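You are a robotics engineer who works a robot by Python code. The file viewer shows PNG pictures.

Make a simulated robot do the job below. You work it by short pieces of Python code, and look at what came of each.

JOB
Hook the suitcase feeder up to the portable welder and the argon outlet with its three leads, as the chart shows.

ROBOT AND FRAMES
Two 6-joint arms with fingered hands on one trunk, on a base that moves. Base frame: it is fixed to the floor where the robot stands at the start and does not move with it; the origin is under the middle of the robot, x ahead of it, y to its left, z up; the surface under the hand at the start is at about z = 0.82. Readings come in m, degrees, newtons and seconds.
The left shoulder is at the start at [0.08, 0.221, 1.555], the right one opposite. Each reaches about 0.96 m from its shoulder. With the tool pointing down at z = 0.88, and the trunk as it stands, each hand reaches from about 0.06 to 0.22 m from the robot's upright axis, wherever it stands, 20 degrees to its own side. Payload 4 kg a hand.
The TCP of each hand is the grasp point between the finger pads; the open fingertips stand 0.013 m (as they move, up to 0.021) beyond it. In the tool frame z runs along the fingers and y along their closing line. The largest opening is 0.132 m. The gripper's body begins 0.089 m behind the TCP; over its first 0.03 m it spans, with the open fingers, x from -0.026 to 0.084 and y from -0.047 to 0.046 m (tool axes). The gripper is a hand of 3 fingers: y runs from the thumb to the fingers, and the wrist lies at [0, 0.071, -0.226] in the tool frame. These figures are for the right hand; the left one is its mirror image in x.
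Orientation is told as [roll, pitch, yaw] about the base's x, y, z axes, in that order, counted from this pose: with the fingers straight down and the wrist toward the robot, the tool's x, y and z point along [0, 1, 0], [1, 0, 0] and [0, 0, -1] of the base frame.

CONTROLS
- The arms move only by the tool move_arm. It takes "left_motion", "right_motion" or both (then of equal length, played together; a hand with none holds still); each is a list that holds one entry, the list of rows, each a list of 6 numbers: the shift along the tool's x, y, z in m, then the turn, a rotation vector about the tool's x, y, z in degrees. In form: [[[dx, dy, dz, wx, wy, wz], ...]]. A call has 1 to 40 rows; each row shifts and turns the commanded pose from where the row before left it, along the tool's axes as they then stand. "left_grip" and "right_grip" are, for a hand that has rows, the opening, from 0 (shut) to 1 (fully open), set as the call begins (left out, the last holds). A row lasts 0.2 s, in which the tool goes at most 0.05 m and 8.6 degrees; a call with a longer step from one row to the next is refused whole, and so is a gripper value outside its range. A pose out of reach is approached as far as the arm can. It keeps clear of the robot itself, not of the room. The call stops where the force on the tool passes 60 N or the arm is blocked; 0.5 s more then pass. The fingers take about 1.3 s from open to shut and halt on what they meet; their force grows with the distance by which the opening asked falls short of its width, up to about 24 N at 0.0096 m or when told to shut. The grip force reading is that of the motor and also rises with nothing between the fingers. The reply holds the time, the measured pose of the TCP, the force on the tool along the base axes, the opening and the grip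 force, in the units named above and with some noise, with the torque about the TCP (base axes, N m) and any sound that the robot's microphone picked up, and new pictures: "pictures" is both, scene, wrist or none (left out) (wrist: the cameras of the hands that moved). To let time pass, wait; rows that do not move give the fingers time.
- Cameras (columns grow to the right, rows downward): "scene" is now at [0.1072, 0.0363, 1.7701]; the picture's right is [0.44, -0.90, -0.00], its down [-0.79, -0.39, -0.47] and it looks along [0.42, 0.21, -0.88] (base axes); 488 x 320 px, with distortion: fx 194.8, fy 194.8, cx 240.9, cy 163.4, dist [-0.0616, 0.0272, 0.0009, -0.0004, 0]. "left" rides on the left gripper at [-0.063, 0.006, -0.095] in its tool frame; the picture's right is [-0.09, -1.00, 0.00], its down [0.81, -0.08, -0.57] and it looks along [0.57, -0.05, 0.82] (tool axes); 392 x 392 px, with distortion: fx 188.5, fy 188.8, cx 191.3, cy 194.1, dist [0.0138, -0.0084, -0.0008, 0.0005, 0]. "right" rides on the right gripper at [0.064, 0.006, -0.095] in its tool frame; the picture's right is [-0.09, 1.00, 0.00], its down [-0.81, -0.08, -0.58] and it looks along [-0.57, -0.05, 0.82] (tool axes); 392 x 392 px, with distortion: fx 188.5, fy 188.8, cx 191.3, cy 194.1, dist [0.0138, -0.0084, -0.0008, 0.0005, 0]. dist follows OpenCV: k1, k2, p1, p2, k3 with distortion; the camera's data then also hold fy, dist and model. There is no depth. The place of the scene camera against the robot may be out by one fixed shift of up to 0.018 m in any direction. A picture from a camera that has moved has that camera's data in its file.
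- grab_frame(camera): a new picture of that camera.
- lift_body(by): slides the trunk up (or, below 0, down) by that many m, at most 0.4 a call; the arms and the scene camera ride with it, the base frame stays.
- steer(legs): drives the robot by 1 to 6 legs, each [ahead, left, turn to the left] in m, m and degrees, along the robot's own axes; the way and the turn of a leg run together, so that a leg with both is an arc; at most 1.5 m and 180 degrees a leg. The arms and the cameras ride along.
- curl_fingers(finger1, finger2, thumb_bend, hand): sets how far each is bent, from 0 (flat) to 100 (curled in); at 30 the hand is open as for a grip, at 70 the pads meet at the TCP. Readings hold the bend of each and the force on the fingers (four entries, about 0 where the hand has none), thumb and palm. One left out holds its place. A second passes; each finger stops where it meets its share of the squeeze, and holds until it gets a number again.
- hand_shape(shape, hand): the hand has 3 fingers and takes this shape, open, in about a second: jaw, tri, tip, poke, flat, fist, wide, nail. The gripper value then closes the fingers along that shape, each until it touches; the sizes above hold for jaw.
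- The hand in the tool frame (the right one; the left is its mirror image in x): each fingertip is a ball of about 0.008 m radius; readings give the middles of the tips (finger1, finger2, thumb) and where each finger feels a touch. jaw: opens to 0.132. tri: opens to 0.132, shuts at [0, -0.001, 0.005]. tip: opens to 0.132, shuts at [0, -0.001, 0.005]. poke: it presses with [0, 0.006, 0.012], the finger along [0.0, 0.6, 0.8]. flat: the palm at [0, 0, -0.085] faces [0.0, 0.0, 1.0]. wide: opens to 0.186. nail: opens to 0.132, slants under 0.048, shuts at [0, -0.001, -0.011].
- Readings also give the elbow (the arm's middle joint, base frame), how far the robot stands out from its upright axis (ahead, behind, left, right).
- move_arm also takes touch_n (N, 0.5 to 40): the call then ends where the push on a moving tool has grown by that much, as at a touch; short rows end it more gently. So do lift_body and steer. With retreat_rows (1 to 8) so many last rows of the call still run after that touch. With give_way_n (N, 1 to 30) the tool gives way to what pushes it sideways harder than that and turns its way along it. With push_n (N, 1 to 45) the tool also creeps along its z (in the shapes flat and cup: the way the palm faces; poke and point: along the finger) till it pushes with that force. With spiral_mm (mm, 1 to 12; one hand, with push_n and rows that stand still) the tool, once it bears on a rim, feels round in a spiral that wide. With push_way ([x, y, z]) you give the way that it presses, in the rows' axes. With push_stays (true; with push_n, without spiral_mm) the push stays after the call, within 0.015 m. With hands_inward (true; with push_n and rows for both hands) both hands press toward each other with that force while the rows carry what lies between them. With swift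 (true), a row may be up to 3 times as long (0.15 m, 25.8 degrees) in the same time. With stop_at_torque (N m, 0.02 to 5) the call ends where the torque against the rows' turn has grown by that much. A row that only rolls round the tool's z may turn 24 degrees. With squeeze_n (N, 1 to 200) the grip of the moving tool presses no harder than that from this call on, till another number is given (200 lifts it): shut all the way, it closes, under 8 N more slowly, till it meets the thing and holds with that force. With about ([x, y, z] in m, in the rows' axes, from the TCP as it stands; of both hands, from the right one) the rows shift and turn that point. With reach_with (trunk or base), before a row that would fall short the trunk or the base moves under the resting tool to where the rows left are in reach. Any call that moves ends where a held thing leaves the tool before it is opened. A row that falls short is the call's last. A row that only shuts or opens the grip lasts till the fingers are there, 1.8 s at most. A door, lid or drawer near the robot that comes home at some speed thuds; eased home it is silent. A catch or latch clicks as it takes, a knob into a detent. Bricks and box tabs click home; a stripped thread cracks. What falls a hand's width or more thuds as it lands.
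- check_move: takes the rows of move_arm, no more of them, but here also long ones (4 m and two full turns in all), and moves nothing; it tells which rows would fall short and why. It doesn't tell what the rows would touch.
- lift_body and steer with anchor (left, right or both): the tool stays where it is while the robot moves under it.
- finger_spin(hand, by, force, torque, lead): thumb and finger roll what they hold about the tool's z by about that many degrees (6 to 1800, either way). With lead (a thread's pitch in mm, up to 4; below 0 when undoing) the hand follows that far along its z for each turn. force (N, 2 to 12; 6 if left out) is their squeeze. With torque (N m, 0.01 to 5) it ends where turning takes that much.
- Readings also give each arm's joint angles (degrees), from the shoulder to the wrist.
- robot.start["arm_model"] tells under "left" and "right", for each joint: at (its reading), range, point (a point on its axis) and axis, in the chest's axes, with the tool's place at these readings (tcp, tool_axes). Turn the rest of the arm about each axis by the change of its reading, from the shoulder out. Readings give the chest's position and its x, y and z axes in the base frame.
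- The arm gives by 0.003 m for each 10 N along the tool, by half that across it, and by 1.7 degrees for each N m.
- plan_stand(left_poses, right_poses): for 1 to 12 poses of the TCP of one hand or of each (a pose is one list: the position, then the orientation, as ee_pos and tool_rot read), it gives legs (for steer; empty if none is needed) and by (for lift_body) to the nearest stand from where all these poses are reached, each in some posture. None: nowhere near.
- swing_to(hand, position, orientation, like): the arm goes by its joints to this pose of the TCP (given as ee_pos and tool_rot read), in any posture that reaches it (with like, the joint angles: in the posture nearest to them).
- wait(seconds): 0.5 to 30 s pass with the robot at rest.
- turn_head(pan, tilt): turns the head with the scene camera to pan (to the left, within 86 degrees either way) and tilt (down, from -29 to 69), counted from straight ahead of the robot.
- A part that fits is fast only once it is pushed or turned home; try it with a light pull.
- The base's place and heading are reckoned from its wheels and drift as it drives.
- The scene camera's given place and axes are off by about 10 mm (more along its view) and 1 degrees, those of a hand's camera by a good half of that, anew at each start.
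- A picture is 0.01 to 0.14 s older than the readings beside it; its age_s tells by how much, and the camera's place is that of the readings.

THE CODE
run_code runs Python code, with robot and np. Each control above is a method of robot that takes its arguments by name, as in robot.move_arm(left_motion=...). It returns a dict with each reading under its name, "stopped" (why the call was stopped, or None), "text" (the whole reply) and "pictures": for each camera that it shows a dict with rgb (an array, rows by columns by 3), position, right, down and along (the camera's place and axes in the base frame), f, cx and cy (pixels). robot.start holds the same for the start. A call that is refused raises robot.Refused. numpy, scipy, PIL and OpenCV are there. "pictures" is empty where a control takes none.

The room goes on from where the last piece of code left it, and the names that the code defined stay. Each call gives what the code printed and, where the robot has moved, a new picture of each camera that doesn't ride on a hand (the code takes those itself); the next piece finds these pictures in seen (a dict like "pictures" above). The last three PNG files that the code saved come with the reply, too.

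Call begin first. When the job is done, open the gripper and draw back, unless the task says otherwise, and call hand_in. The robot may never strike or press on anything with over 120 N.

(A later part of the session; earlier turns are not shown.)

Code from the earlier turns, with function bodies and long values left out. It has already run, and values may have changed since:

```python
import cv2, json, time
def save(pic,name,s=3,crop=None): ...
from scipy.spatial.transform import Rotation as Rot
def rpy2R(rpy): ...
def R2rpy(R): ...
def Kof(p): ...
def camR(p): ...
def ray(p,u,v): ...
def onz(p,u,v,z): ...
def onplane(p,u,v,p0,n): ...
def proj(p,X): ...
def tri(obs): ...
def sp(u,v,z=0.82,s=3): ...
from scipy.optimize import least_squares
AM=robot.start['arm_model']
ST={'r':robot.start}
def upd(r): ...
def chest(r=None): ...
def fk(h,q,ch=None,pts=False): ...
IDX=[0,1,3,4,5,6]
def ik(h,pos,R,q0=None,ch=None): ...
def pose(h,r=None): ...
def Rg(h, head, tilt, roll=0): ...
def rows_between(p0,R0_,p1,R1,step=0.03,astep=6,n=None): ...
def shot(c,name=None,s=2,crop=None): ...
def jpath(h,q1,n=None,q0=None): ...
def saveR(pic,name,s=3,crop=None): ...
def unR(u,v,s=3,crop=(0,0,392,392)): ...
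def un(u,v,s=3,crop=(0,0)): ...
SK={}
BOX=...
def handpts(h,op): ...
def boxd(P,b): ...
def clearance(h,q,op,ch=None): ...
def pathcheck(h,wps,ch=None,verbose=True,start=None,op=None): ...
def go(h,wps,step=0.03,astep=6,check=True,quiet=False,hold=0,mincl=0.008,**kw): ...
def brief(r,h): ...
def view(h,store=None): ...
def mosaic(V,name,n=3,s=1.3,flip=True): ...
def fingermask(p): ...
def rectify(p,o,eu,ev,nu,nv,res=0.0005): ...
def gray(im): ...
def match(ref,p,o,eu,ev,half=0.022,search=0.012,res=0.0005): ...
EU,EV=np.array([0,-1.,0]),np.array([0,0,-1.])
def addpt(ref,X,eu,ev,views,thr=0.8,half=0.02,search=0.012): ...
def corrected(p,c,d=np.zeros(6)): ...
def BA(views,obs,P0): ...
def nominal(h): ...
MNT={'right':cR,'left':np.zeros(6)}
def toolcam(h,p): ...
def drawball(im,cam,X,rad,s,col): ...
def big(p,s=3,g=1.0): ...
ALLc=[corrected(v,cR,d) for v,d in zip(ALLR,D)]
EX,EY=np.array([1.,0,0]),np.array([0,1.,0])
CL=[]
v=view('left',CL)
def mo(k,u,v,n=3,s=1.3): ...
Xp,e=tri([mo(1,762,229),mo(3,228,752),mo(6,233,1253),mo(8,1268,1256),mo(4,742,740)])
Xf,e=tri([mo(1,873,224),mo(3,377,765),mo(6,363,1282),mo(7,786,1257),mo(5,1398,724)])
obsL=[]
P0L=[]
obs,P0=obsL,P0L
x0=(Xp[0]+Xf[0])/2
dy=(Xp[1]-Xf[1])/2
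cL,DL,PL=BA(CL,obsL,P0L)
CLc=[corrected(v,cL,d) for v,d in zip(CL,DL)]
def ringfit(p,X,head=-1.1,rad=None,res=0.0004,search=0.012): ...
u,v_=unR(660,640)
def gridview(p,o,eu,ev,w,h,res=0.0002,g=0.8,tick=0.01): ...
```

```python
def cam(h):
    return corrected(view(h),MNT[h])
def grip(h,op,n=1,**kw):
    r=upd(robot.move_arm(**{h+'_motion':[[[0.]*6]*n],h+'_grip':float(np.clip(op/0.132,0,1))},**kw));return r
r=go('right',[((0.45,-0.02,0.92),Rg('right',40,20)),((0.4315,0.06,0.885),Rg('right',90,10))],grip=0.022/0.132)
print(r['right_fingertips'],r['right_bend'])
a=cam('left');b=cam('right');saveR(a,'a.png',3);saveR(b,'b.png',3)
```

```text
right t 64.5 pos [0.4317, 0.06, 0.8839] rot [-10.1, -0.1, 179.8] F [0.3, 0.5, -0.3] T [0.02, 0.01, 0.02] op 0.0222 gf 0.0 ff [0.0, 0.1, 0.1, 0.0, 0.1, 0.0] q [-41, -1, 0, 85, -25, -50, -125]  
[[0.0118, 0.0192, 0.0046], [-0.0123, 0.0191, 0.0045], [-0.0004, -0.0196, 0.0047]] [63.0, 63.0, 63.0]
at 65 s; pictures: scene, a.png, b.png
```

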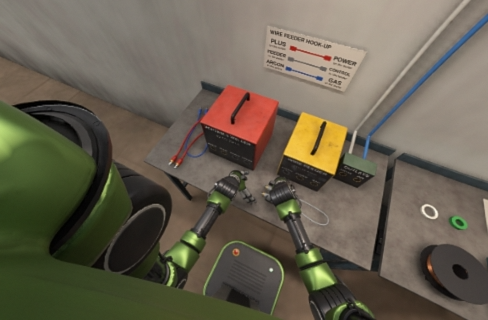

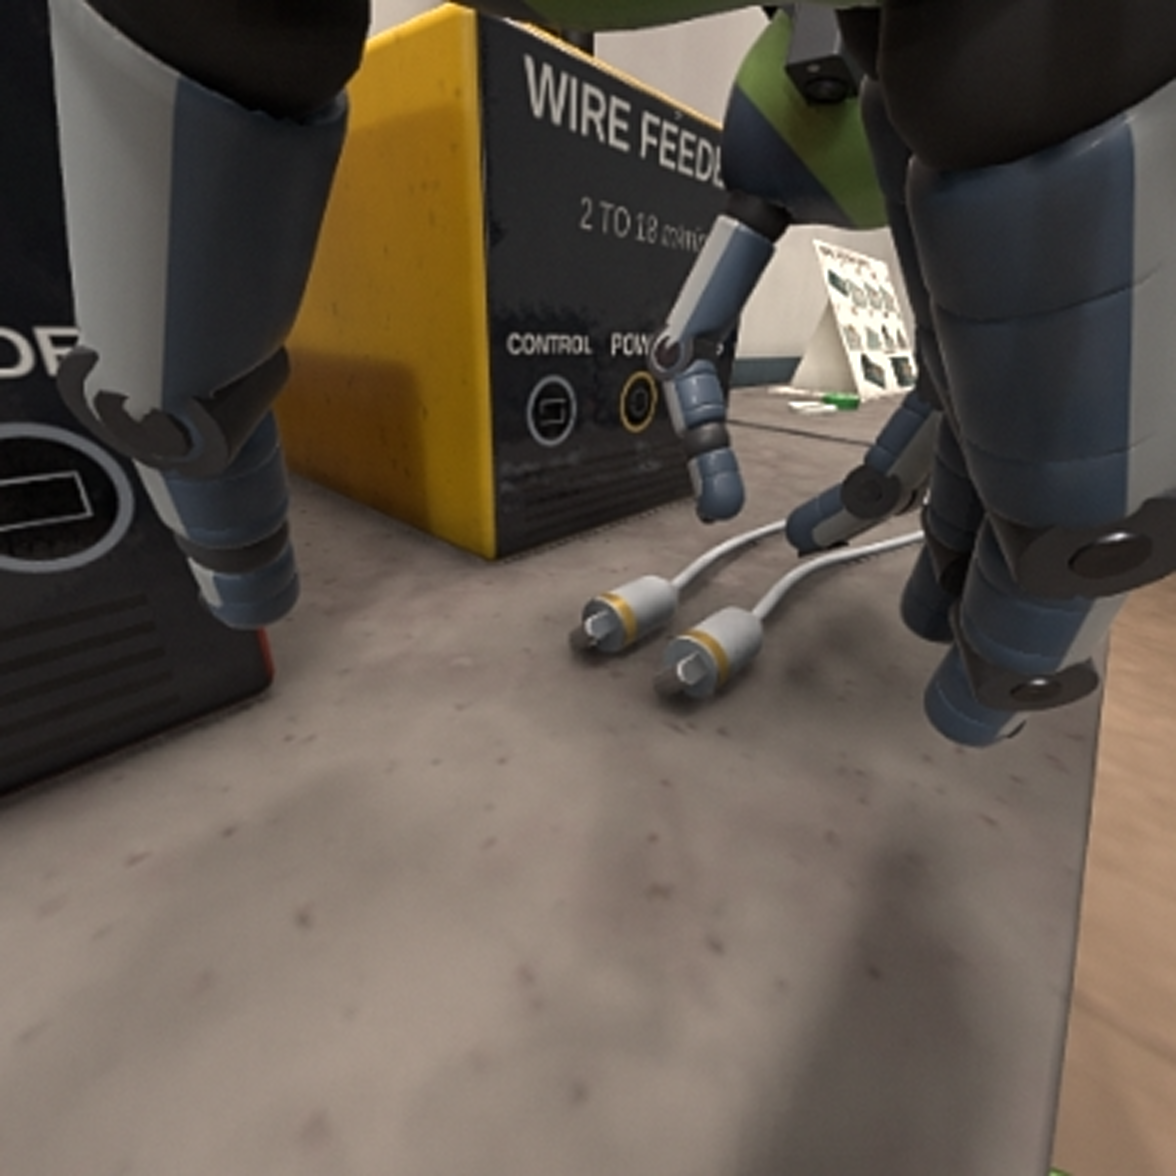

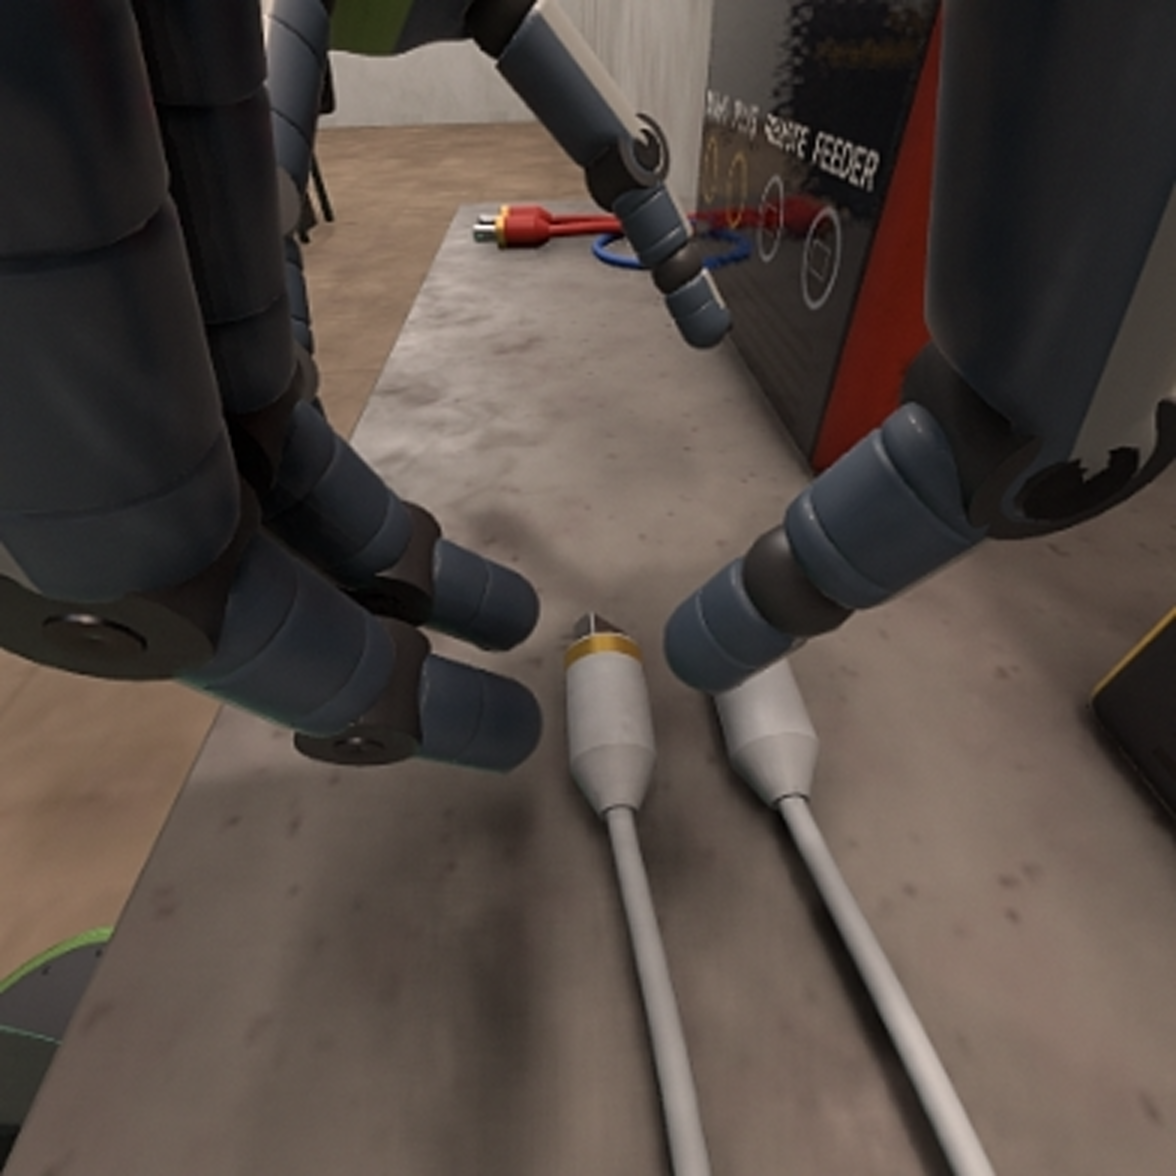

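```python
BOX['welder']=[0.532,0.83,0.185,0.475,0.8,1.09];BOX['feeder']=[0.557,0.85,-0.152,0.075,0.8,1.05]
SEEDS=[[0,20,0,60,-45,-60,-60],[0,20,0,60,45,-60,60],[0,20,0,60,0,-90,0],[0,20,0,60,30,-40,-150],[0,20,0,60,-30,-40,150],[0,20,0,60,-100,50,20],[0,20,0,60,100,50,-20]]
def margin(h,q):
    rg=np.array(AM[h]['range']);return float(np.minimum(q-rg[:,0],rg[:,1]-q)[IDX].min())
def sols(h,pos,R,dx=0,dy=0,dz=0,yaw=0,seeds=SEEDS[:5]):
    c,Rc=chest();ch=(c+np.array([dx,dy,dz]),Rot.from_euler('z',yaw,degrees=True).as_matrix()@Rc);out=[]
    for q0 in seeds:
        q,e=ik(h,np.array(pos),R,q0,ch)
        if e<0.001 and not any(np.abs(q-b).max()<3 for b in out): out.append(q)
    return out
def ps(*a,**k): return [[int(round(v)) for v in q[IDX]] for q in sols(*a,**k)]
t=time.time()
for dy in(0,-0.15,-0.3):
    print('dy',dy,'L pick',ps('left',(0.4315,0.07,0.835),Rg('left',90,12),dy=dy),'L ctrl',ps('left',(0.538,0.035,0.897),Rg('left',0,12,-45),dy=dy),'L fdr',ps('left',(0.51,0.233,0.897),Rg('left',0,12,-45),dy=dy))
for dy in(0,0.15,0.3,0.45):
    print('dy',dy,'R pick',ps('right',(0.4315,0.07,0.835),Rg('right',90,12),dy=dy),'R ctrl',ps('right',(0.538,0.035,0.897),Rg('right',0,12,-45),dy=dy),'R fdr',ps('right',(0.51,0.233,0.897),Rg('right',0,12,-45),dy=dy))
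for dy in(0,0.3,0.6,0.9):
    print('dy',dy,'red L',ps('left',(0.40,0.58,0.835),Rg('left',180,12),dy=dy),'red R',ps('right',(0.40,0.58,0.835),Rg('right',180,12),dy=dy),'red L rev',ps('left',(0.40,0.58,0.835),Rg('left',0,-12),dy=dy),'red R rev',ps('right',(0.40,0.58,0.835),Rg('right',0,-12),dy=dy))
print(time.time()-t)
```

```text
dy 0 L pick [[-25, 20, 49, 8, -109, 29]] L ctrl [[-11, 8, 74, 3, -72, -71]] L fdr [[17, 5, 78, 7, -75, -100]]
dy -0.15 L pick [[-7, 12, 61, -5, -113, 11]] L ctrl [[10, 7, 75, 6, -74, -93]] L fdr [[35, 16, 63, 9, -74, -119]]
dy -0.3 L pick [[13, 13, 58, -19, -109, -9]] L ctrl [[28, 16, 63, 8, -73, -112]] L fdr []
dy 0 R pick [[-41, 2, 73, -28, -40, -119], [-41, 2, 73, 152, 40, 61]] R ctrl [] R fdr []
dy 0.15 R pick [[-18, -9, 85, -5, -34, -154]] R ctrl [] R fdr []
dy 0.3 R pick [[11, -11, 86, 26, -40, 158]] R ctrl [[-21, 23, 34, -80, -98, -47], [-21, 22, 34, 100, 98, 133]] R fdr []
dy 0.45 R pick [[36, -1, 77, -141, 53, -50], [36, -1, 77, 39, -53, 130]] R ctrl [[-2, 15, 46, -90, -81, -53], [-1, 15, 46, 90, 81, 127]] R fdr [[-29, 21, 36, -76, -104, -47], [-29, 21, 37, 104, 104, 133]]
dy 0 red L [] red R [] red L rev [[38, 20, 49, -45, -58, -111]] red R rev []
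dy 0.3 red L [[19, 5, 69, 34, -98, 73], [19, 5, 69, -146, 98, -107]] red R [] red L rev [[-2, 2, 73, -40, -89, -87]] red R rev []
dy 0.6 red L [[-25, 8, 66, 44, -70, 105]] red R [[-19, 5, 69, 43, -75, 102]] red L rev [[-40, 24, 43, -23, -101, -51], [-40, 24, 43, 157, 101, 129]] red R rev [[-36, 18, 52, -26, -103, -56], [-36, 17, 52, 154, 103, 124]]
dy 0.9 red L [] red R [[25, 8, 66, 32, -101, 68], [25, 8, 66, -148, 101, -112]] red L rev [] red R rev [[5, 2, 73, -41, -85, -91]]
5.8162336349487305
at 65 s; pictures: none, as the robot has not moved
```

```python
r=go('right',[((0.4315,0.03,0.93),None),((0.47,-0.20,0.93),Rg('right',75,30))])
for op in(0.0,0.034,0.05,0.07,0.09,0.11,0.132):
    r=grip('right',op);print(op,r['right_opening'],r['right_fingertips'],r['right_bend'])
save(gridview(ALLc[10],(0.56,-0.04,0.93),EU,EV,0.3,0.28,0.0004,tick=0.02),'a.png',1)
save(gridview(CLc[3],(0.535,0.33,0.96),EU,EV,0.36,0.32,0.0004,tick=0.02),'b.png',1)
```

```text
wp [0.4315 0.03   0.93  ] [ -37.   -4.    0.   96.  -20.  -55. -133.] err 0.0000 margin 38.6 {}
  wp [ 0.47 -0.2   0.93] [  11.  -12.    0.  100.   23.  -46. -172.] err 0.0131 margin 0.0 {'feeder': 0.046}
Traceback (most recent call last):
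  File "code26", line 2, in <module>
    r=go('right',[((0.4315,0.03,0.93),None),((0.47,-0.20,0.93),Rg('right',75,30))])
  File "code13", line 37, in go
    pathcheck(h,wps,op=op); raise RuntimeError('path not ok')
                            ^^^^^^^^^^^^^^^^^^^^^^^^^^^^^^^^^
RuntimeError: path not ok
at 65 s; pictures: none, as the robot has not moved
```

```python
r=go('right',[((0.4315,0.03,0.93),None),((0.47,-0.17,0.93),Rg('right',50,30))])
for op in(0.0,0.034,0.05,0.07,0.09,0.11,0.132):
    r=grip('right',op);print(op,r['right_opening'],r['right_fingertips'],r['right_bend'])
save(gridview(ALLc[10],(0.56,-0.04,0.93),EU,EV,0.3,0.28,0.0004,tick=0.02),'a.png',1)
save(gridview(CLc[3],(0.535,0.33,0.96),EU,EV,0.36,0.32,0.0004,tick=0.02),'b.png',1)
```

```text
right t 68.8 pos [0.4704, -0.1696, 0.9311] rot [-30.1, -0.1, 140.2] F [0.1, -0.2, -0.1] T [0.0, 0.02, -0.01] op 0.0222 gf 0.0 ff [0.0, 0.0, 0.1, 0.0, 0.0, 0.0] q [-2, -17, 0, 104, -13, -39, -120]  
0.0 0.0 [[0.012, 0.0027, 0.0033], [-0.0124, 0.0021, 0.0023], [0.0011, -0.0007, 0.0006]] [73.0, 73.0, 74.0]
0.034 0.0326 [[0.0125, 0.0234, 0.0053], [-0.0121, 0.0245, 0.0057], [0.0, -0.0262, 0.0037]] [60.0, 60.0, 60.0]
0.05 0.0488 [[0.0117, 0.0332, 0.0049], [-0.0122, 0.0331, 0.005], [0.0003, -0.0338, 0.0042]] [55.0, 55.0, 55.0]
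0.07 0.0692 [[0.0124, 0.0418, 0.0047], [-0.0131, 0.0421, 0.0048], [-0.0001, -0.0443, 0.0038]] [49.0, 49.0, 49.0]
0.09 0.0894 [[0.0118, 0.0522, 0.0045], [-0.0115, 0.0525, 0.0054], [-0.0006, -0.0532, 0.0041]] [43.0, 43.0, 43.0]
0.11 0.1115 [[0.0122, 0.0616, 0.0057], [-0.0115, 0.0619, 0.0068], [-0.0005, -0.0637, 0.0049]] [37.0, 37.0, 36.0]
0.132 0.1321 [[0.0114, 0.0742, 0.006], [-0.0119, 0.0753, 0.0062], [0.0, -0.0748, 0.0042]] [29.0, 29.0, 25.0]
at 76 s; pictures: scene, a.png, b.png
```

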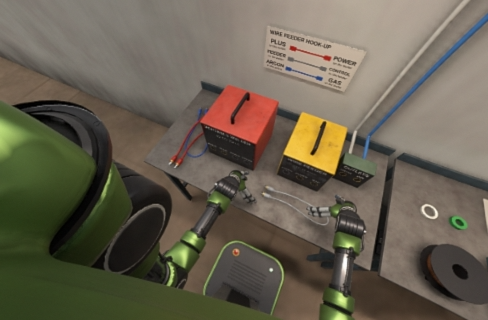

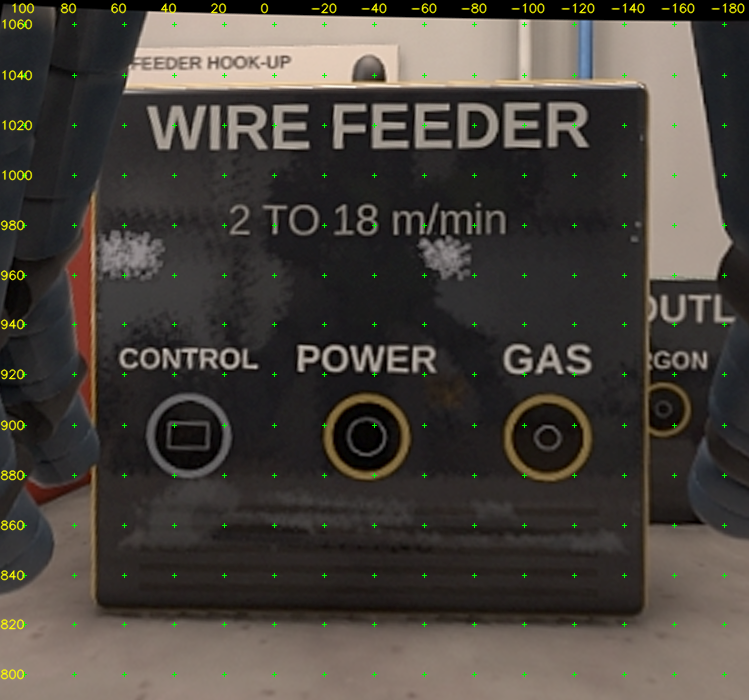

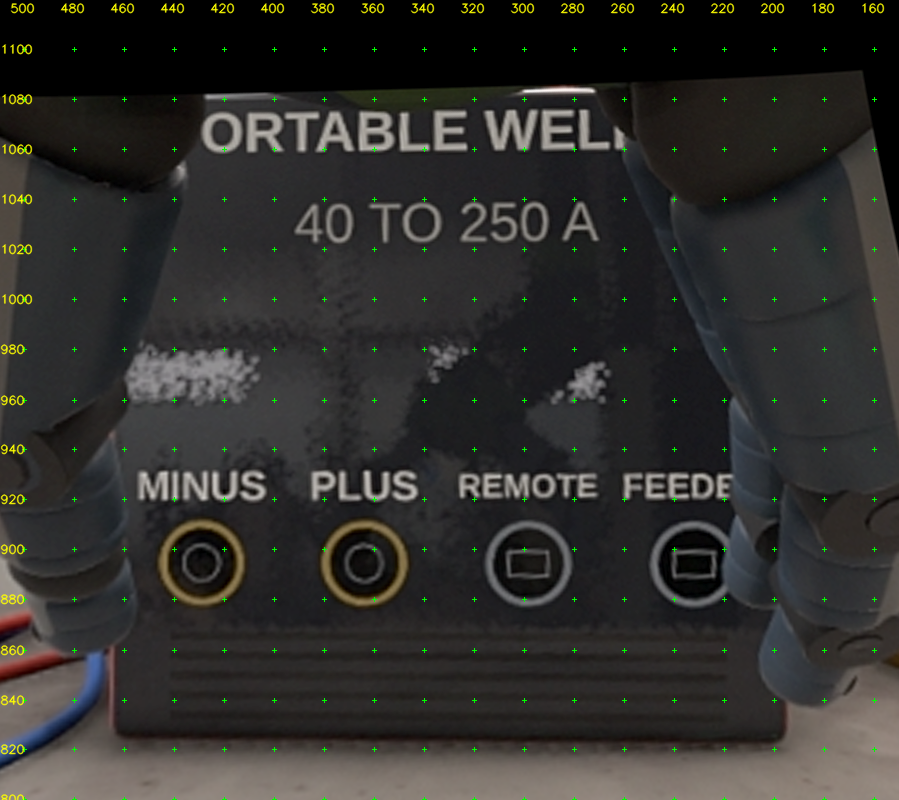

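```python
BOX['welder']=[0.532,0.83,0.193,0.467,0.8,1.087];BOX['feeder']=[0.557,0.85,-0.15,0.073,0.8,1.04]
Rp=Rg('left',89,12)
wps=[((0.40,0.15,0.92),Rg('left',-10,20)),((0.40,0.09,0.88),Rg('left',50,12)),((0.3985,0.0715,0.865),Rp)]
pathcheck('left',wps,op=0.09)
r=go('left',wps,grip=0.09/0.132);print(r['left_fingertips'])
a=cam('left');b=cam('right');saveR(a,'a.png',3);saveR(b,'b.png',3)
```

```text
wp [0.4  0.15 0.92] [-28. -17.   0. 104. -44. -85. -62.] err 0.0000 margin 29.8 {'table': 0.048}
  wp [0.4  0.09 0.88] [ -31.    3.    0.   77.  -17. -115.   -8.] err 0.0183 margin 0.0 {'table': 0.026}
  wp [0.3985 0.0715 0.865 ] [ -27.   11.    0.   65.    9. -115.   32.] err 0.0233 margin 0.0 {'feeder': 0.044, 'table': 0.012}
  wp [0.4  0.15 0.92] [-28. -17.   0. 104. -44. -85. -62.] err 0.0000 margin 29.8 {'welder': 0.04, 'table': 0.048}
  wp [0.4  0.09 0.88] [ -31.    3.    0.   77.  -17. -115.   -8.] err 0.0183 margin 0.0 {'welder': 0.04, 'table': 0.025}
  wp [0.3985 0.0715 0.865 ] [ -27.   11.    0.   65.    9. -115.   32.] err 0.0233 margin 0.0 {'feeder': 0.044, 'welder': 0.04, 'table': 0.011}
Traceback (most recent call last):
  File "code28", line 6, in <module>
    r=go('left',wps,grip=0.09/0.132);print(r['left_fingertips'])
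  File "code13", line 37, in go
    pathcheck(h,wps,op=op); raise RuntimeError('path not ok')
                            ^^^^^^^^^^^^^^^^^^^^^^^^^^^^^^^^^
RuntimeError: path not ok
at 76 s; pictures: none, as the robot has not moved
```

```python
for dx,dz in[(0,0.03),(-0.05,0.0),(-0.05,0.025),(-0.09,0.0),(-0.09,0.025)]:
    k=dict(dx=dx,dz=dz,seeds=SEEDS[:3:2])
    print(dx,dz,'pick',ps('left',(0.3985,0.07,0.835),Rp,**k),'above',ps('left',(0.3985,0.07,0.865),Rp,**k),'ctrl',ps('left',(0.54,0.035,0.897),Rg('left',0,12,-45),**k),'fdr',ps('left',(0.515,0.233,0.897),Rg('left',0,12,-45),**k))
```

```text
0 0.03 pick [[-27, 17, 47, 8, -105, 29]] above [[-27, 14, 57, 9, -112, 30]] ctrl [[-11, 10, 66, 3, -66, -72]] fdr [[17, 7, 69, 7, -69, -101]]
-0.05 0.0 pick [[-24, 24, 42, 6, -107, 27]] above [[-24, 20, 53, 7, -115, 28]] ctrl [[-10, 17, 61, 3, -69, -73]] fdr [[15, 14, 65, 7, -72, -99]]
-0.05 0.025 pick [[-24, 30, 27, 6, -98, 26]] above [[-24, 23, 44, 6, -109, 27]] ctrl [[-10, 19, 54, 3, -63, -73]] fdr [[15, 16, 59, 7, -67, -99]]
-0.09 0.0 pick [] above [[-22, 30, 38, 5, -109, 26]] ctrl [[-9, 25, 49, 3, -64, -74]] fdr [[14, 22, 54, 7, -68, -98]]
-0.09 0.025 pick [] above [[-22, 37, 20, 5, -98, 25]] ctrl [[-9, 28, 39, 3, -58, -75]] fdr [[14, 24, 46, 7, -63, -99]]
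at 76 s; pictures: none, as the robot has not moved
```

```python
r=upd(robot.lift_body(by=0.03));brief(r,'left');print(r['trunk travel left (down, up)'])
wps=[((0.40,0.15,0.91),Rg('left',-10,20)),((0.405,0.09,0.875),Rg('left',35,12)),((0.40,0.0715,0.865),Rp)]
pathcheck('left',wps,op=0.09)
r=go('left',wps,grip=0.09/0.132);print(r['left_fingertips'])
a=cam('left');b=cam('right');saveR(a,'a.png',3);saveR(b,'b.png',3)
```

```text
left t 76.9 pos [0.4219, 0.1673, 0.9156] rot [28.5, 0.3, -145.0] F [1.0, 0.4, 0.1] T [-0.01, -0.02, -0.01] op 0.132 gf 0.0 ff [0.1, 0.1, 0.0, 0.0, 0.0, 0.0] q [-2, -22, 0, 100, -11, -30, -126]  
[-0.838, 0.002]
  wp [0.4  0.15 0.91] [-28. -16.   0.  97. -44. -81. -57.] err 0.0000 margin 34.2 {}
  wp [0.405 0.09  0.875] [ -33.    5.    0.   71.  -24. -110.  -19.] err 0.0000 margin 5.0 {'table': 0.036}
  wp [0.4    0.0715 0.865 ] [ -27.   14.    0.   58.    8. -112.   30.] err 0.0000 margin 0.6 {'feeder': 0.04, 'table': 0.026}
left t 83.0 pos [0.3999, 0.071, 0.8636] rot [12.2, 0.2, -0.8] F [1.1, -0.6, -0.6] T [0.0, -0.01, 0.03] op 0.0925 gf 0.0 ff [0.0, 0.1, 0.0, 0.0, 0.0, 0.0] q [-27, 13, 0, 58, 9, -112, 31]  
[[-0.0125, 0.0526, 0.0065], [0.0121, 0.0528, 0.0061], [-0.0007, -0.0537, 0.0049]]
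at 84 s; pictures: scene, a.png, b.png
```

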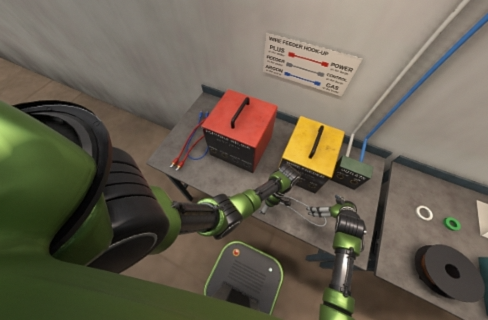

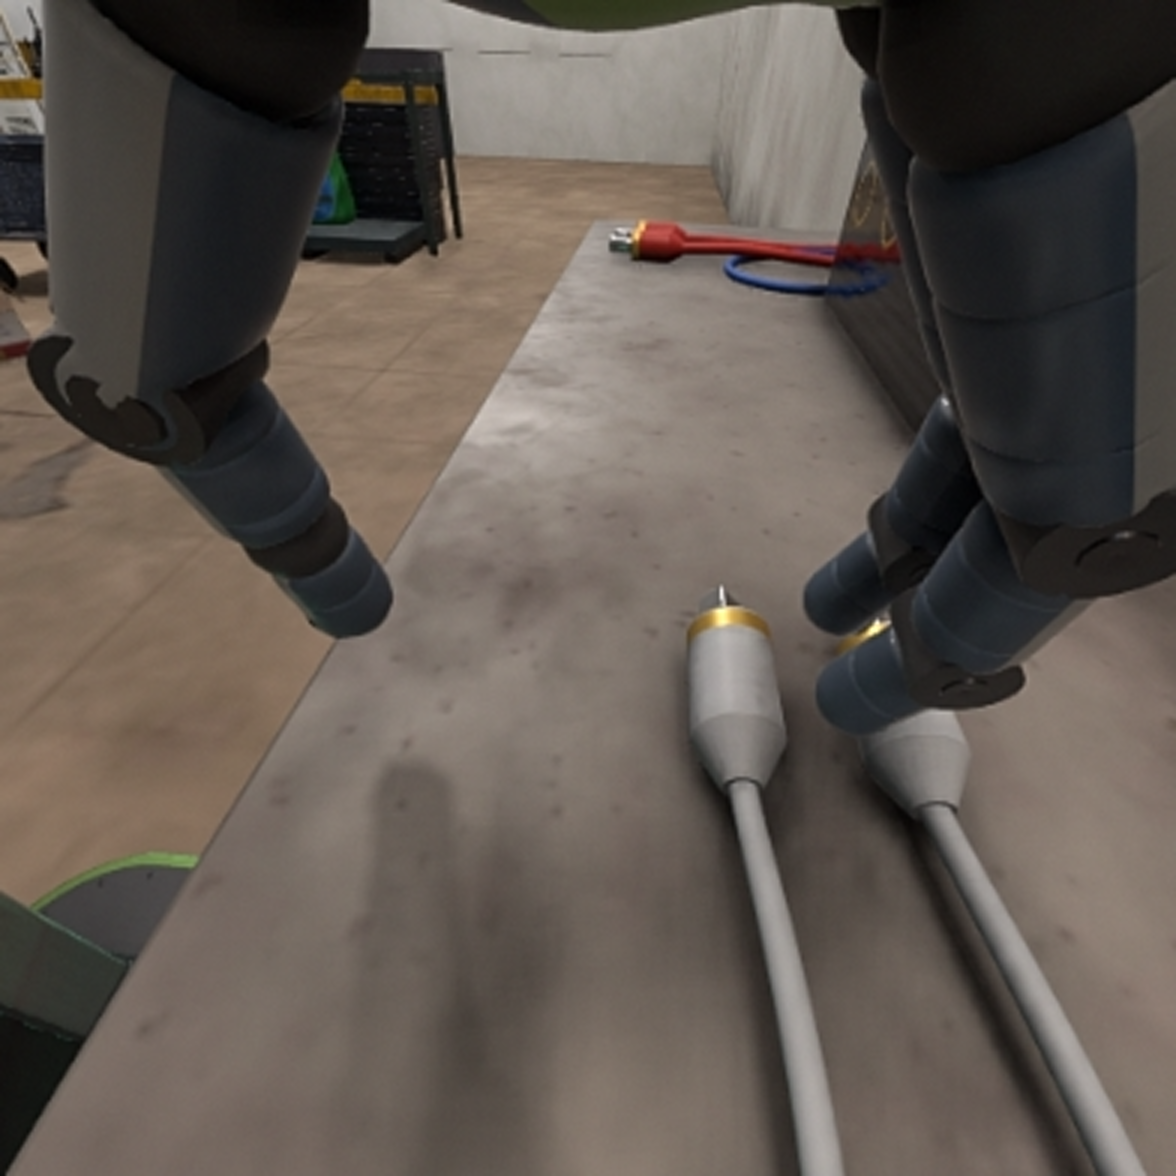

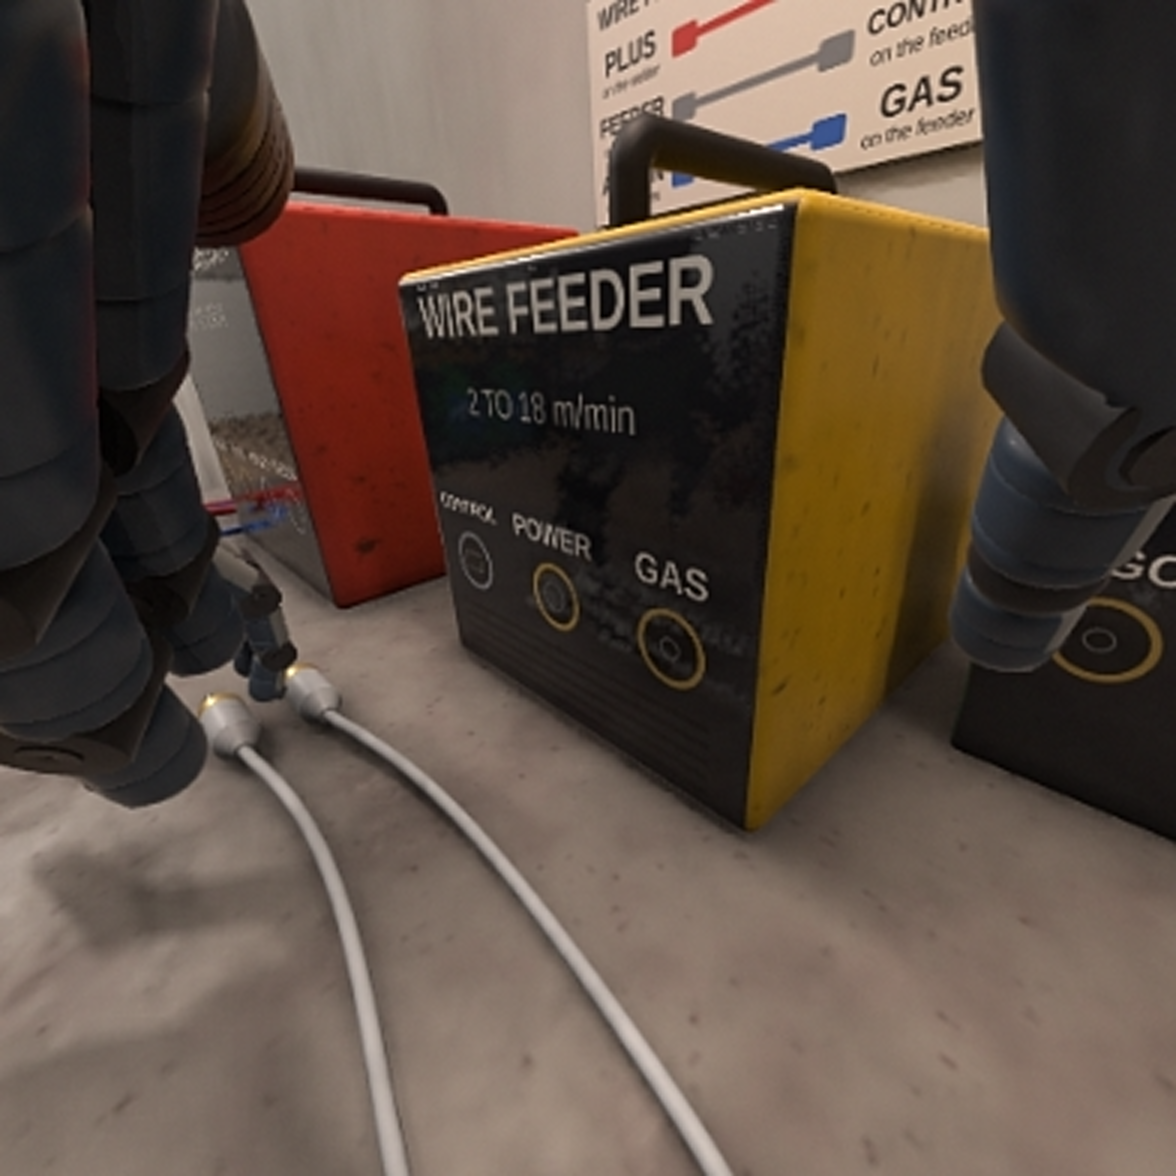

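```python
def tipsW(h,r=None):
    r=r or ST['r'];p,R=pose(h,r);return p+np.array(r[h+'_fingertips'])@R.T
def rel(h,d=(0,0,0),rot=None,step=0.01,astep=4,hold=0,about=None,quiet=False,**kw):
    # shift d in base axes; rot = rotation vector (deg, base axes) about the point 'about' (base)
    p,R=pose(h);d=np.array(d,float);Q=np.eye(3) if rot is None else Rot.from_rotvec(np.radians(rot)).as_matrix()
    c=p if about is None else np.array(about)
    p1=c+Q@(p-c)+d
    rows=rows_between(p,R,p1,Q@R,step,astep)+[[0.]*6]*hold
    if 'grip' in kw: kw[h+'_grip']=kw.pop('grip')
    r=upd(robot.move_arm(**{h+'_motion':[rows]},**kw))
    if not quiet or r['stopped']: brief(r,h)
    return r
print(tipsW('left'))
save(gridview(a,(0.45,0.08,0.831),-EY,-EX,0.13,0.10,0.00015),'a.png',1)
r=rel('left',(-0.001,0,-0.034),step=0.002,touch_n=3)
print(tipsW('left'))
a=cam('left');b=cam('right');saveR(a,'b.png',3);saveR(b,'c.png',8,(260,110,360,200))
```

```text
[[0.4526 0.0594 0.8545]
 [0.4532 0.0834 0.8601]
 [0.3465 0.0721 0.859 ]]
left t 88.0 pos [0.4002, 0.0714, 0.8388] rot [12.2, 0.3, -0.8] F [-0.2, -0.3, -1.0] T [-0.03, -0.03, -0.03] op 0.0926 gf 0.1 ff [0.2, 0.0, 0.1, 0.1, 0.0, 0.0] q [-27, 16, 0, 50, 8, -107, 30] STOP stopped in row 17 (left hand): the force on the tool changed by as much as was asked; the commanded pose now lies on the row's line, as far along as the tool got
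   >> stopped in row 17 (left hand): the force on the tool changed by as much as was asked; the commanded pose now lies on the row's line, as far along as the tool got
[[0.4526 0.0598 0.8295]
 [0.4532 0.0838 0.8351]
 [0.3465 0.0725 0.8341]]
at 89 s; pictures: scene, a.png, b.png, c.png
```

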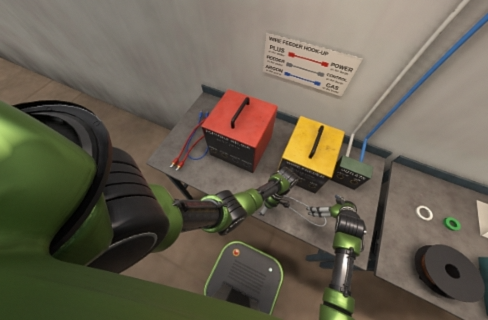

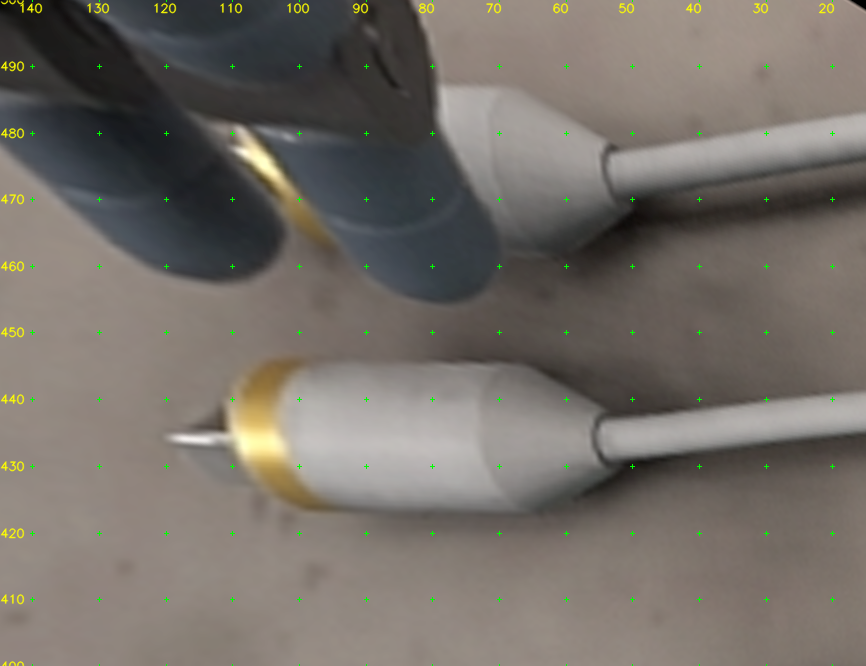

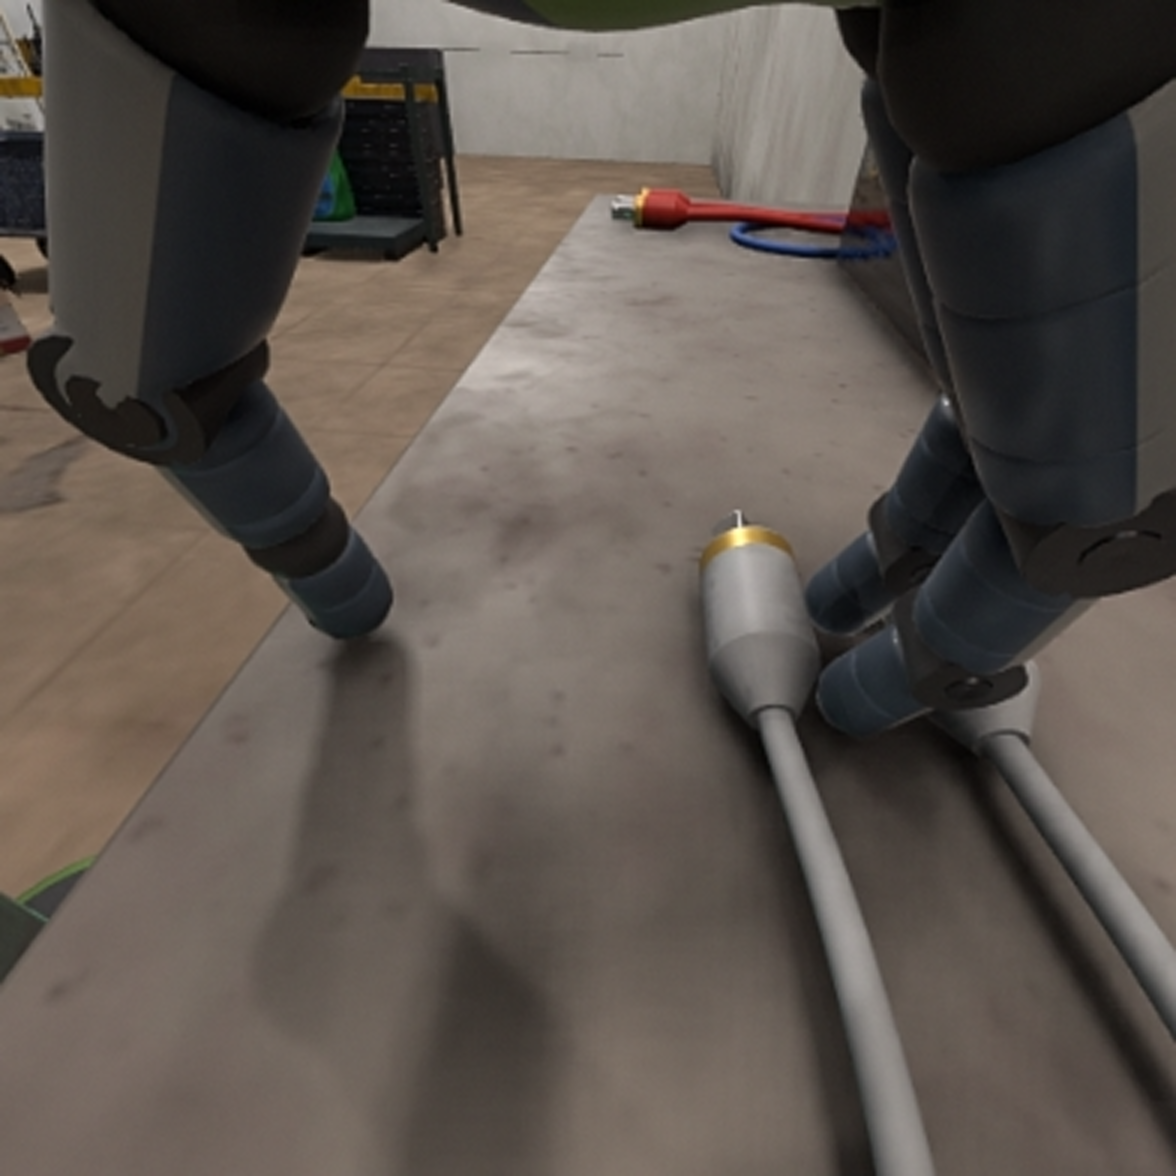

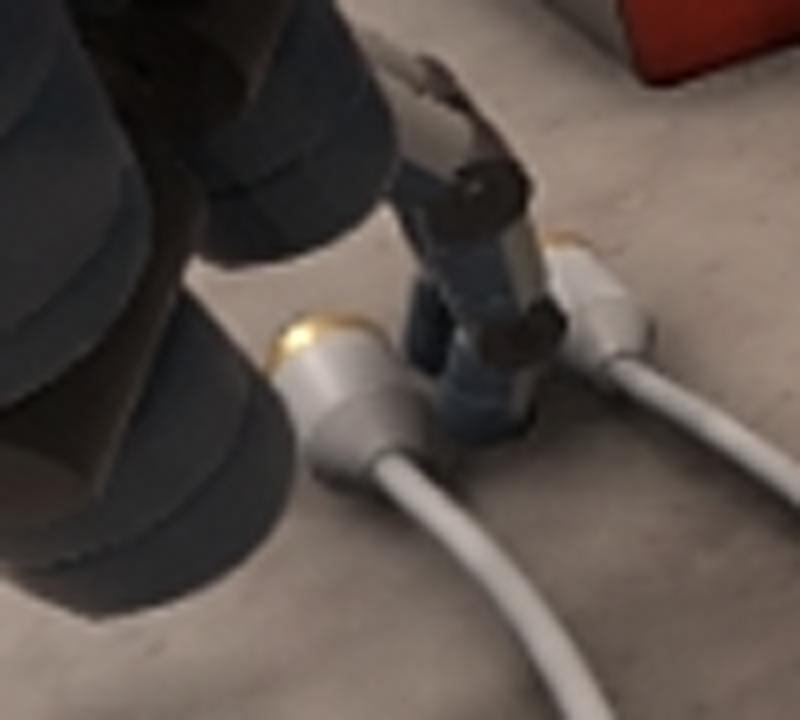

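```python
from scipy.ndimage import map_coordinates
DIM={'grey':dict(r=0.011,L=0.035,g0=0.001,g1=0.007,C=0.046,rc=0.0042,pin=0.014)}
def axis_of(hd,pt):
    a,b=np.radians(hd),np.radians(pt);return np.array([np.cos(a)*np.cos(b),np.sin(a)*np.cos(b),np.sin(b)])
def plug_curves(c,F,d,m,rel_cam=None):
    # returns list of (points Nx3) of visible model edges; F = middle of barrel face, d = axis
    o=np.array(c['position'])-F;oa=o@d;op=o-oa*d;D=np.linalg.norm(op);e1=op/D;e2=np.cross(d,e1)
    def P(s,r,t): return F+np.outer(np.broadcast_to(s,np.shape(t)),d)+np.reshape(r,(-1,1))*(np.outer(np.cos(t),e1)+np.outer(np.sin(t),e2))
    r=m['r'];ts=np.arccos(min(r/D,1));out=[]
    for sg in(1,-1): out.append(P(np.linspace(-0.002,-m['L']+0.002,12),r,np.full(12,sg*ts)))
    k=(r-m['rc'])/(m['C']-m['L']);cs=(r+k*(oa+m['L']))/D
    if abs(cs)<1:
        s=np.linspace(-m['L']-0.002,-m['C']+0.001,6)
        for sg in(1,-1): out.append(P(s,r+k*(s+m['L']),np.full(6,sg*np.arccos(cs))))
    t=np.linspace(-ts*0.85,ts*0.85,12)
    out.append(P(-m['g1'],r,t))
    if oa>0: out.append(P(0,r,np.linspace(ts*1.1,2*np.pi-ts*1.1,12)));out.append(P(-m['L'],r,t))
    else: out.append(P(0,r,t));out.append(P(-m['L'],r,t))
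    return out
def edge_obs(c,curves,w):
    im=cv2.GaussianBlur(c['rgb'].astype('f4'),(0,0),0.6);O=[]
    for cv_ in curves:
        uv=proj(c,cv_);tn=np.gradient(uv,axis=0);tn/=np.linalg.norm(tn,axis=1)[:,None]+1e-9;n=tn[:,::-1]*[1,-1]
        ss=np.arange(-w,w+.01,0.25);Q=uv[:,None]+ss[None,:,None]*n[:,None]
        I=np.stack([map_coordinates(im[...,k],[Q[...,1],Q[...,0]],order=1,mode='nearest') for k in range(3)],-1)
        G=np.linalg.norm(np.gradient(I,axis=1),axis=-1)*4;j=(G*np.exp(-(ss/(1.3*w))**2)).argmax(1);g=G[np.arange(len(j)),j]
        wt=np.clip(g/12,0,1)*((j>0)&(j<len(ss)-1))*((uv>1)&(uv<390)).all(1)
        O.append((uv+ss[j][:,None]*n,n,wt))
    return O
def fitplug(cams,x0,m,free=(),prior=None,ws=(4,3,2,1.5),mask=None):
    m=dict(m);x=np.r_[np.array(x0,float),[m[k] for k in free]]
    for w in ws:
        O=[edge_obs(c,plug_curves(c,x[:3],axis_of(*x[3:5]),m),w) for c in cams];xs=x.copy()
        def f(x):
            mm=dict(m);mm.update(zip(free,x[5:]));res=[]
            for c,o in zip(cams,O):
                C=plug_curves(c,x[:3],axis_of(*x[3:5]),mm)
                if len(C)!=len(o): res+=[np.zeros(len(q[2])) for q in o];continue
                for cv_,(uv,n,wt) in zip(C,o): res.append(((proj(c,cv_)-uv)*n).sum(1)*wt/0.5)
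            if prior is not None: res.append(prior(x))
            return np.concatenate(res)
        s=least_squares(f,x,loss='cauchy',x_scale=np.r_[[0.001]*3,2,2,[0.001]*len(free)],max_nfev=15);x=s.x;m.update(zip(free,x[5:]))
    return x[:5],m,float(np.median(np.abs(s.fun))*0.5)
def overlay(c,plugs,s=8,half=55,center=None,extra=(),g=0.8):
    im=big(c,s,g)
    for x,m in plugs:
        d=axis_of(*x[3:5])
        for cv_ in plug_curves(c,np.array(x[:3]),d,m):
            for p in (proj(c,cv_)+.5)*s-.5: cv2.circle(im,(int(round(p[0])),int(round(p[1]))),1,(0,255,0),-1)
        p=(proj(c,x[:3]+d*m['pin'])[0]+.5)*s-.5;cv2.drawMarker(im,(int(p[0]),int(p[1])),(255,0,255),cv2.MARKER_CROSS,9,1)
    for X in extra:
        p=(proj(c,X)[0]+.5)*s-.5;cv2.drawMarker(im,(int(p[0]),int(p[1])),(0,255,255),cv2.MARKER_TILTED_CROSS,9,1)
    u,v=proj(c,center if center is not None else plugs[0][0][:3]-0.015*axis_of(*plugs[0][0][3:5]))[0]
    u=int(np.clip(u,half,392-half));v=int(np.clip(v,half,392-half))
    return im[(v-half)*s:(v+half)*s,(u-half)*s:(u+half)*s][::-1,::-1]
cs=[ALLc[7],ALLc[5],ALLc[4],CLc[9],a]
xs=[]
for c in cs:
    x,m,e=fitplug([c],(0.432,0.095,0.834,89,0),DIM['grey'],prior=lambda x:np.array([(x[2]-0.834)/0.0001,x[4]/0.1]));print(x,e);xs.append(x)
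save(np.vstack([np.hstack([overlay(c,[(x,m)],5,50) for c,x in list(zip(cs,xs))[i:i+3]]) for i in(0,2)]),'a.png',1)
x,m,e=fitplug(cs[:3],xs[0],DIM['grey'],free=('r','L','g1','C'));print(x,m,e)
```

```text
[ 0.4328  0.0939  0.8277 89.2767  0.0024] 0.19095534741484027
[ 0.4285  0.0999  0.8293 88.694   0.0149] 0.23344662453628234
[ 0.4318  0.1016  0.8294 88.77    0.002 ] 0.1258219072113324
[ 0.4292  0.103   0.834  96.0974 -0.0063] 0.3746684437727364
[ 0.4334  0.1012  0.8277 90.3021 -0.0105] 0.20298216136835837
[ 0.4314  0.0937  0.8317 90.1303  2.9796] {'r': np.float64(0.010762699144035241), 'L': np.float64(0.03390203588083766), 'g0': 0.001, 'g1': np.float64(0.006357103779800369), 'C': np.float64(0.04619429459057552), 'rc': 0.0042, 'pin': 0.014} 0.2515403286517411
at 89 s; pictures: a.png
```

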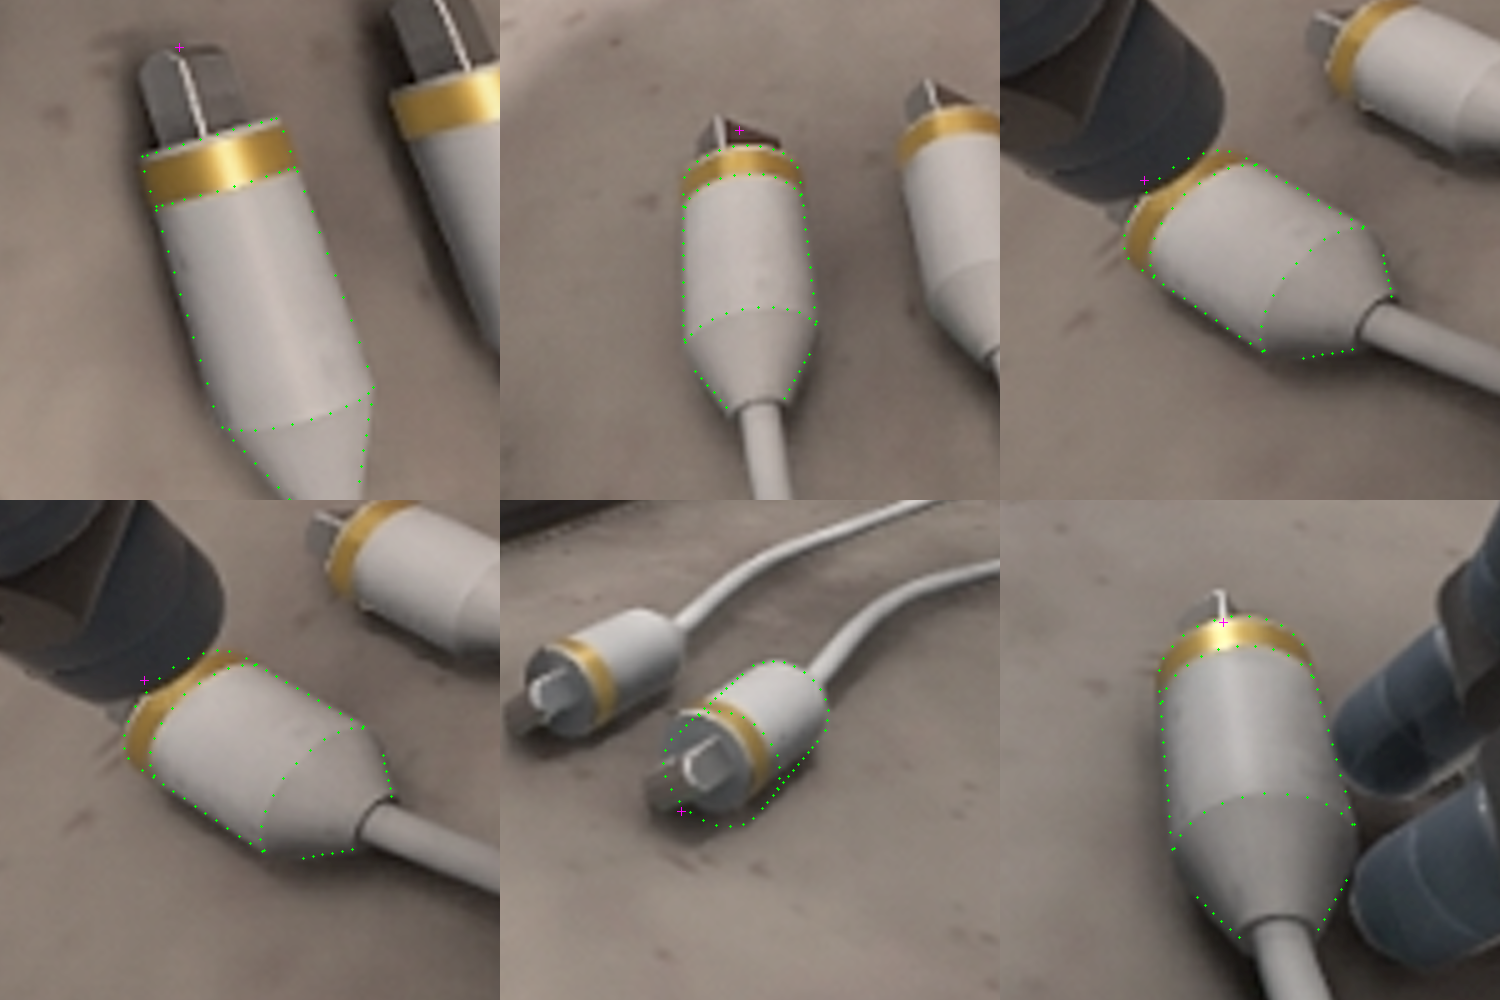

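```python
def fitplug(cams,x0,m,free=(),prior=None,ws=(4,3,2,1.5,1.5)):
    m=dict(m);x=np.r_[np.array(x0,float),[m[k] for k in free]]
    for w in ws:
        O=[edge_obs(c,plug_curves(c,x[:3],axis_of(*x[3:5]),m),w) for c in cams]
        def f(x,raw=False):
            mm=dict(m);mm.update(zip(free,x[5:]));res=[]
            for c,o in zip(cams,O):
                C=plug_curves(c,x[:3],axis_of(*x[3:5]),mm)
                if len(C)!=len(o): res+=[np.zeros(len(q[2])) for q in o];continue
                for cv_,(uv,n,wt) in zip(C,o): res.append(((proj(c,cv_)-uv)*n).sum(1)*wt/0.5)
            res=np.concatenate(res)
            if raw: return res
            k=max(w/2,0.8);res=np.sign(res)*k*np.sqrt(np.log1p((res/k)**2))
            return res if prior is None else np.r_[res,prior(x)]
        s=least_squares(f,x,x_scale=np.r_[[0.001]*3,2,2,[0.001]*len(free)],max_nfev=15);x=s.x;m.update(zip(free,x[5:]))
    return x[:5],m,round(float(np.median(np.abs(f(x,True)))*0.5),3)
a0=cs[4]
for c,x0 in zip(cs+[a],[(0.432,0.094,0.833,89,0),(0.432,0.096,0.833,89,0),(0.432,0.096,0.833,89,0),(0.433,0.096,0.833,89,0),(0.433,0.096,0.833,89,0),(0.433,0.096,0.833,89,0)]):
    x,m,e=fitplug([c],x0,DIM['grey'],free=('r','L','g1','C'),prior=lambda x:np.array([(x[2]-0.833)/0.0001,x[4]/0.1]));print(x,{k:round(float(m[k]),4) for k in('r','L','g1','C')},e)
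```

```text
[ 0.4316  0.0939  0.833  89.2362  0.0027] {'r': 0.0106, 'L': 0.0339, 'g1': 0.0071, 'C': 0.0451} 0.024
[ 0.4288  0.0975  0.833  89.1802  0.0022] {'r': 0.0103, 'L': 0.0347, 'g1': 0.0069, 'C': 0.0471} 0.044
[ 0.4309  0.0914  0.833  89.3585  0.003 ] {'r': 0.0106, 'L': 0.0273, 'g1': 0.0, 'C': 0.0359} 0.037
[ 0.4305  0.0934  0.833  94.0103  0.0008] {'r': 0.0124, 'L': 0.0238, 'g1': -0.0027, 'C': 0.0397} 0.228
[ 0.4318  0.0947  0.833  89.8663  0.0006] {'r': 0.0101, 'L': 0.0329, 'g1': 0.0064, 'C': 0.0445} 0.143
[ 0.4318  0.0947  0.833  89.8663  0.0006] {'r': 0.0101, 'L': 0.0329, 'g1': 0.0064, 'C': 0.0445} 0.143
at 89 s; pictures: none, as the robot has not moved
```

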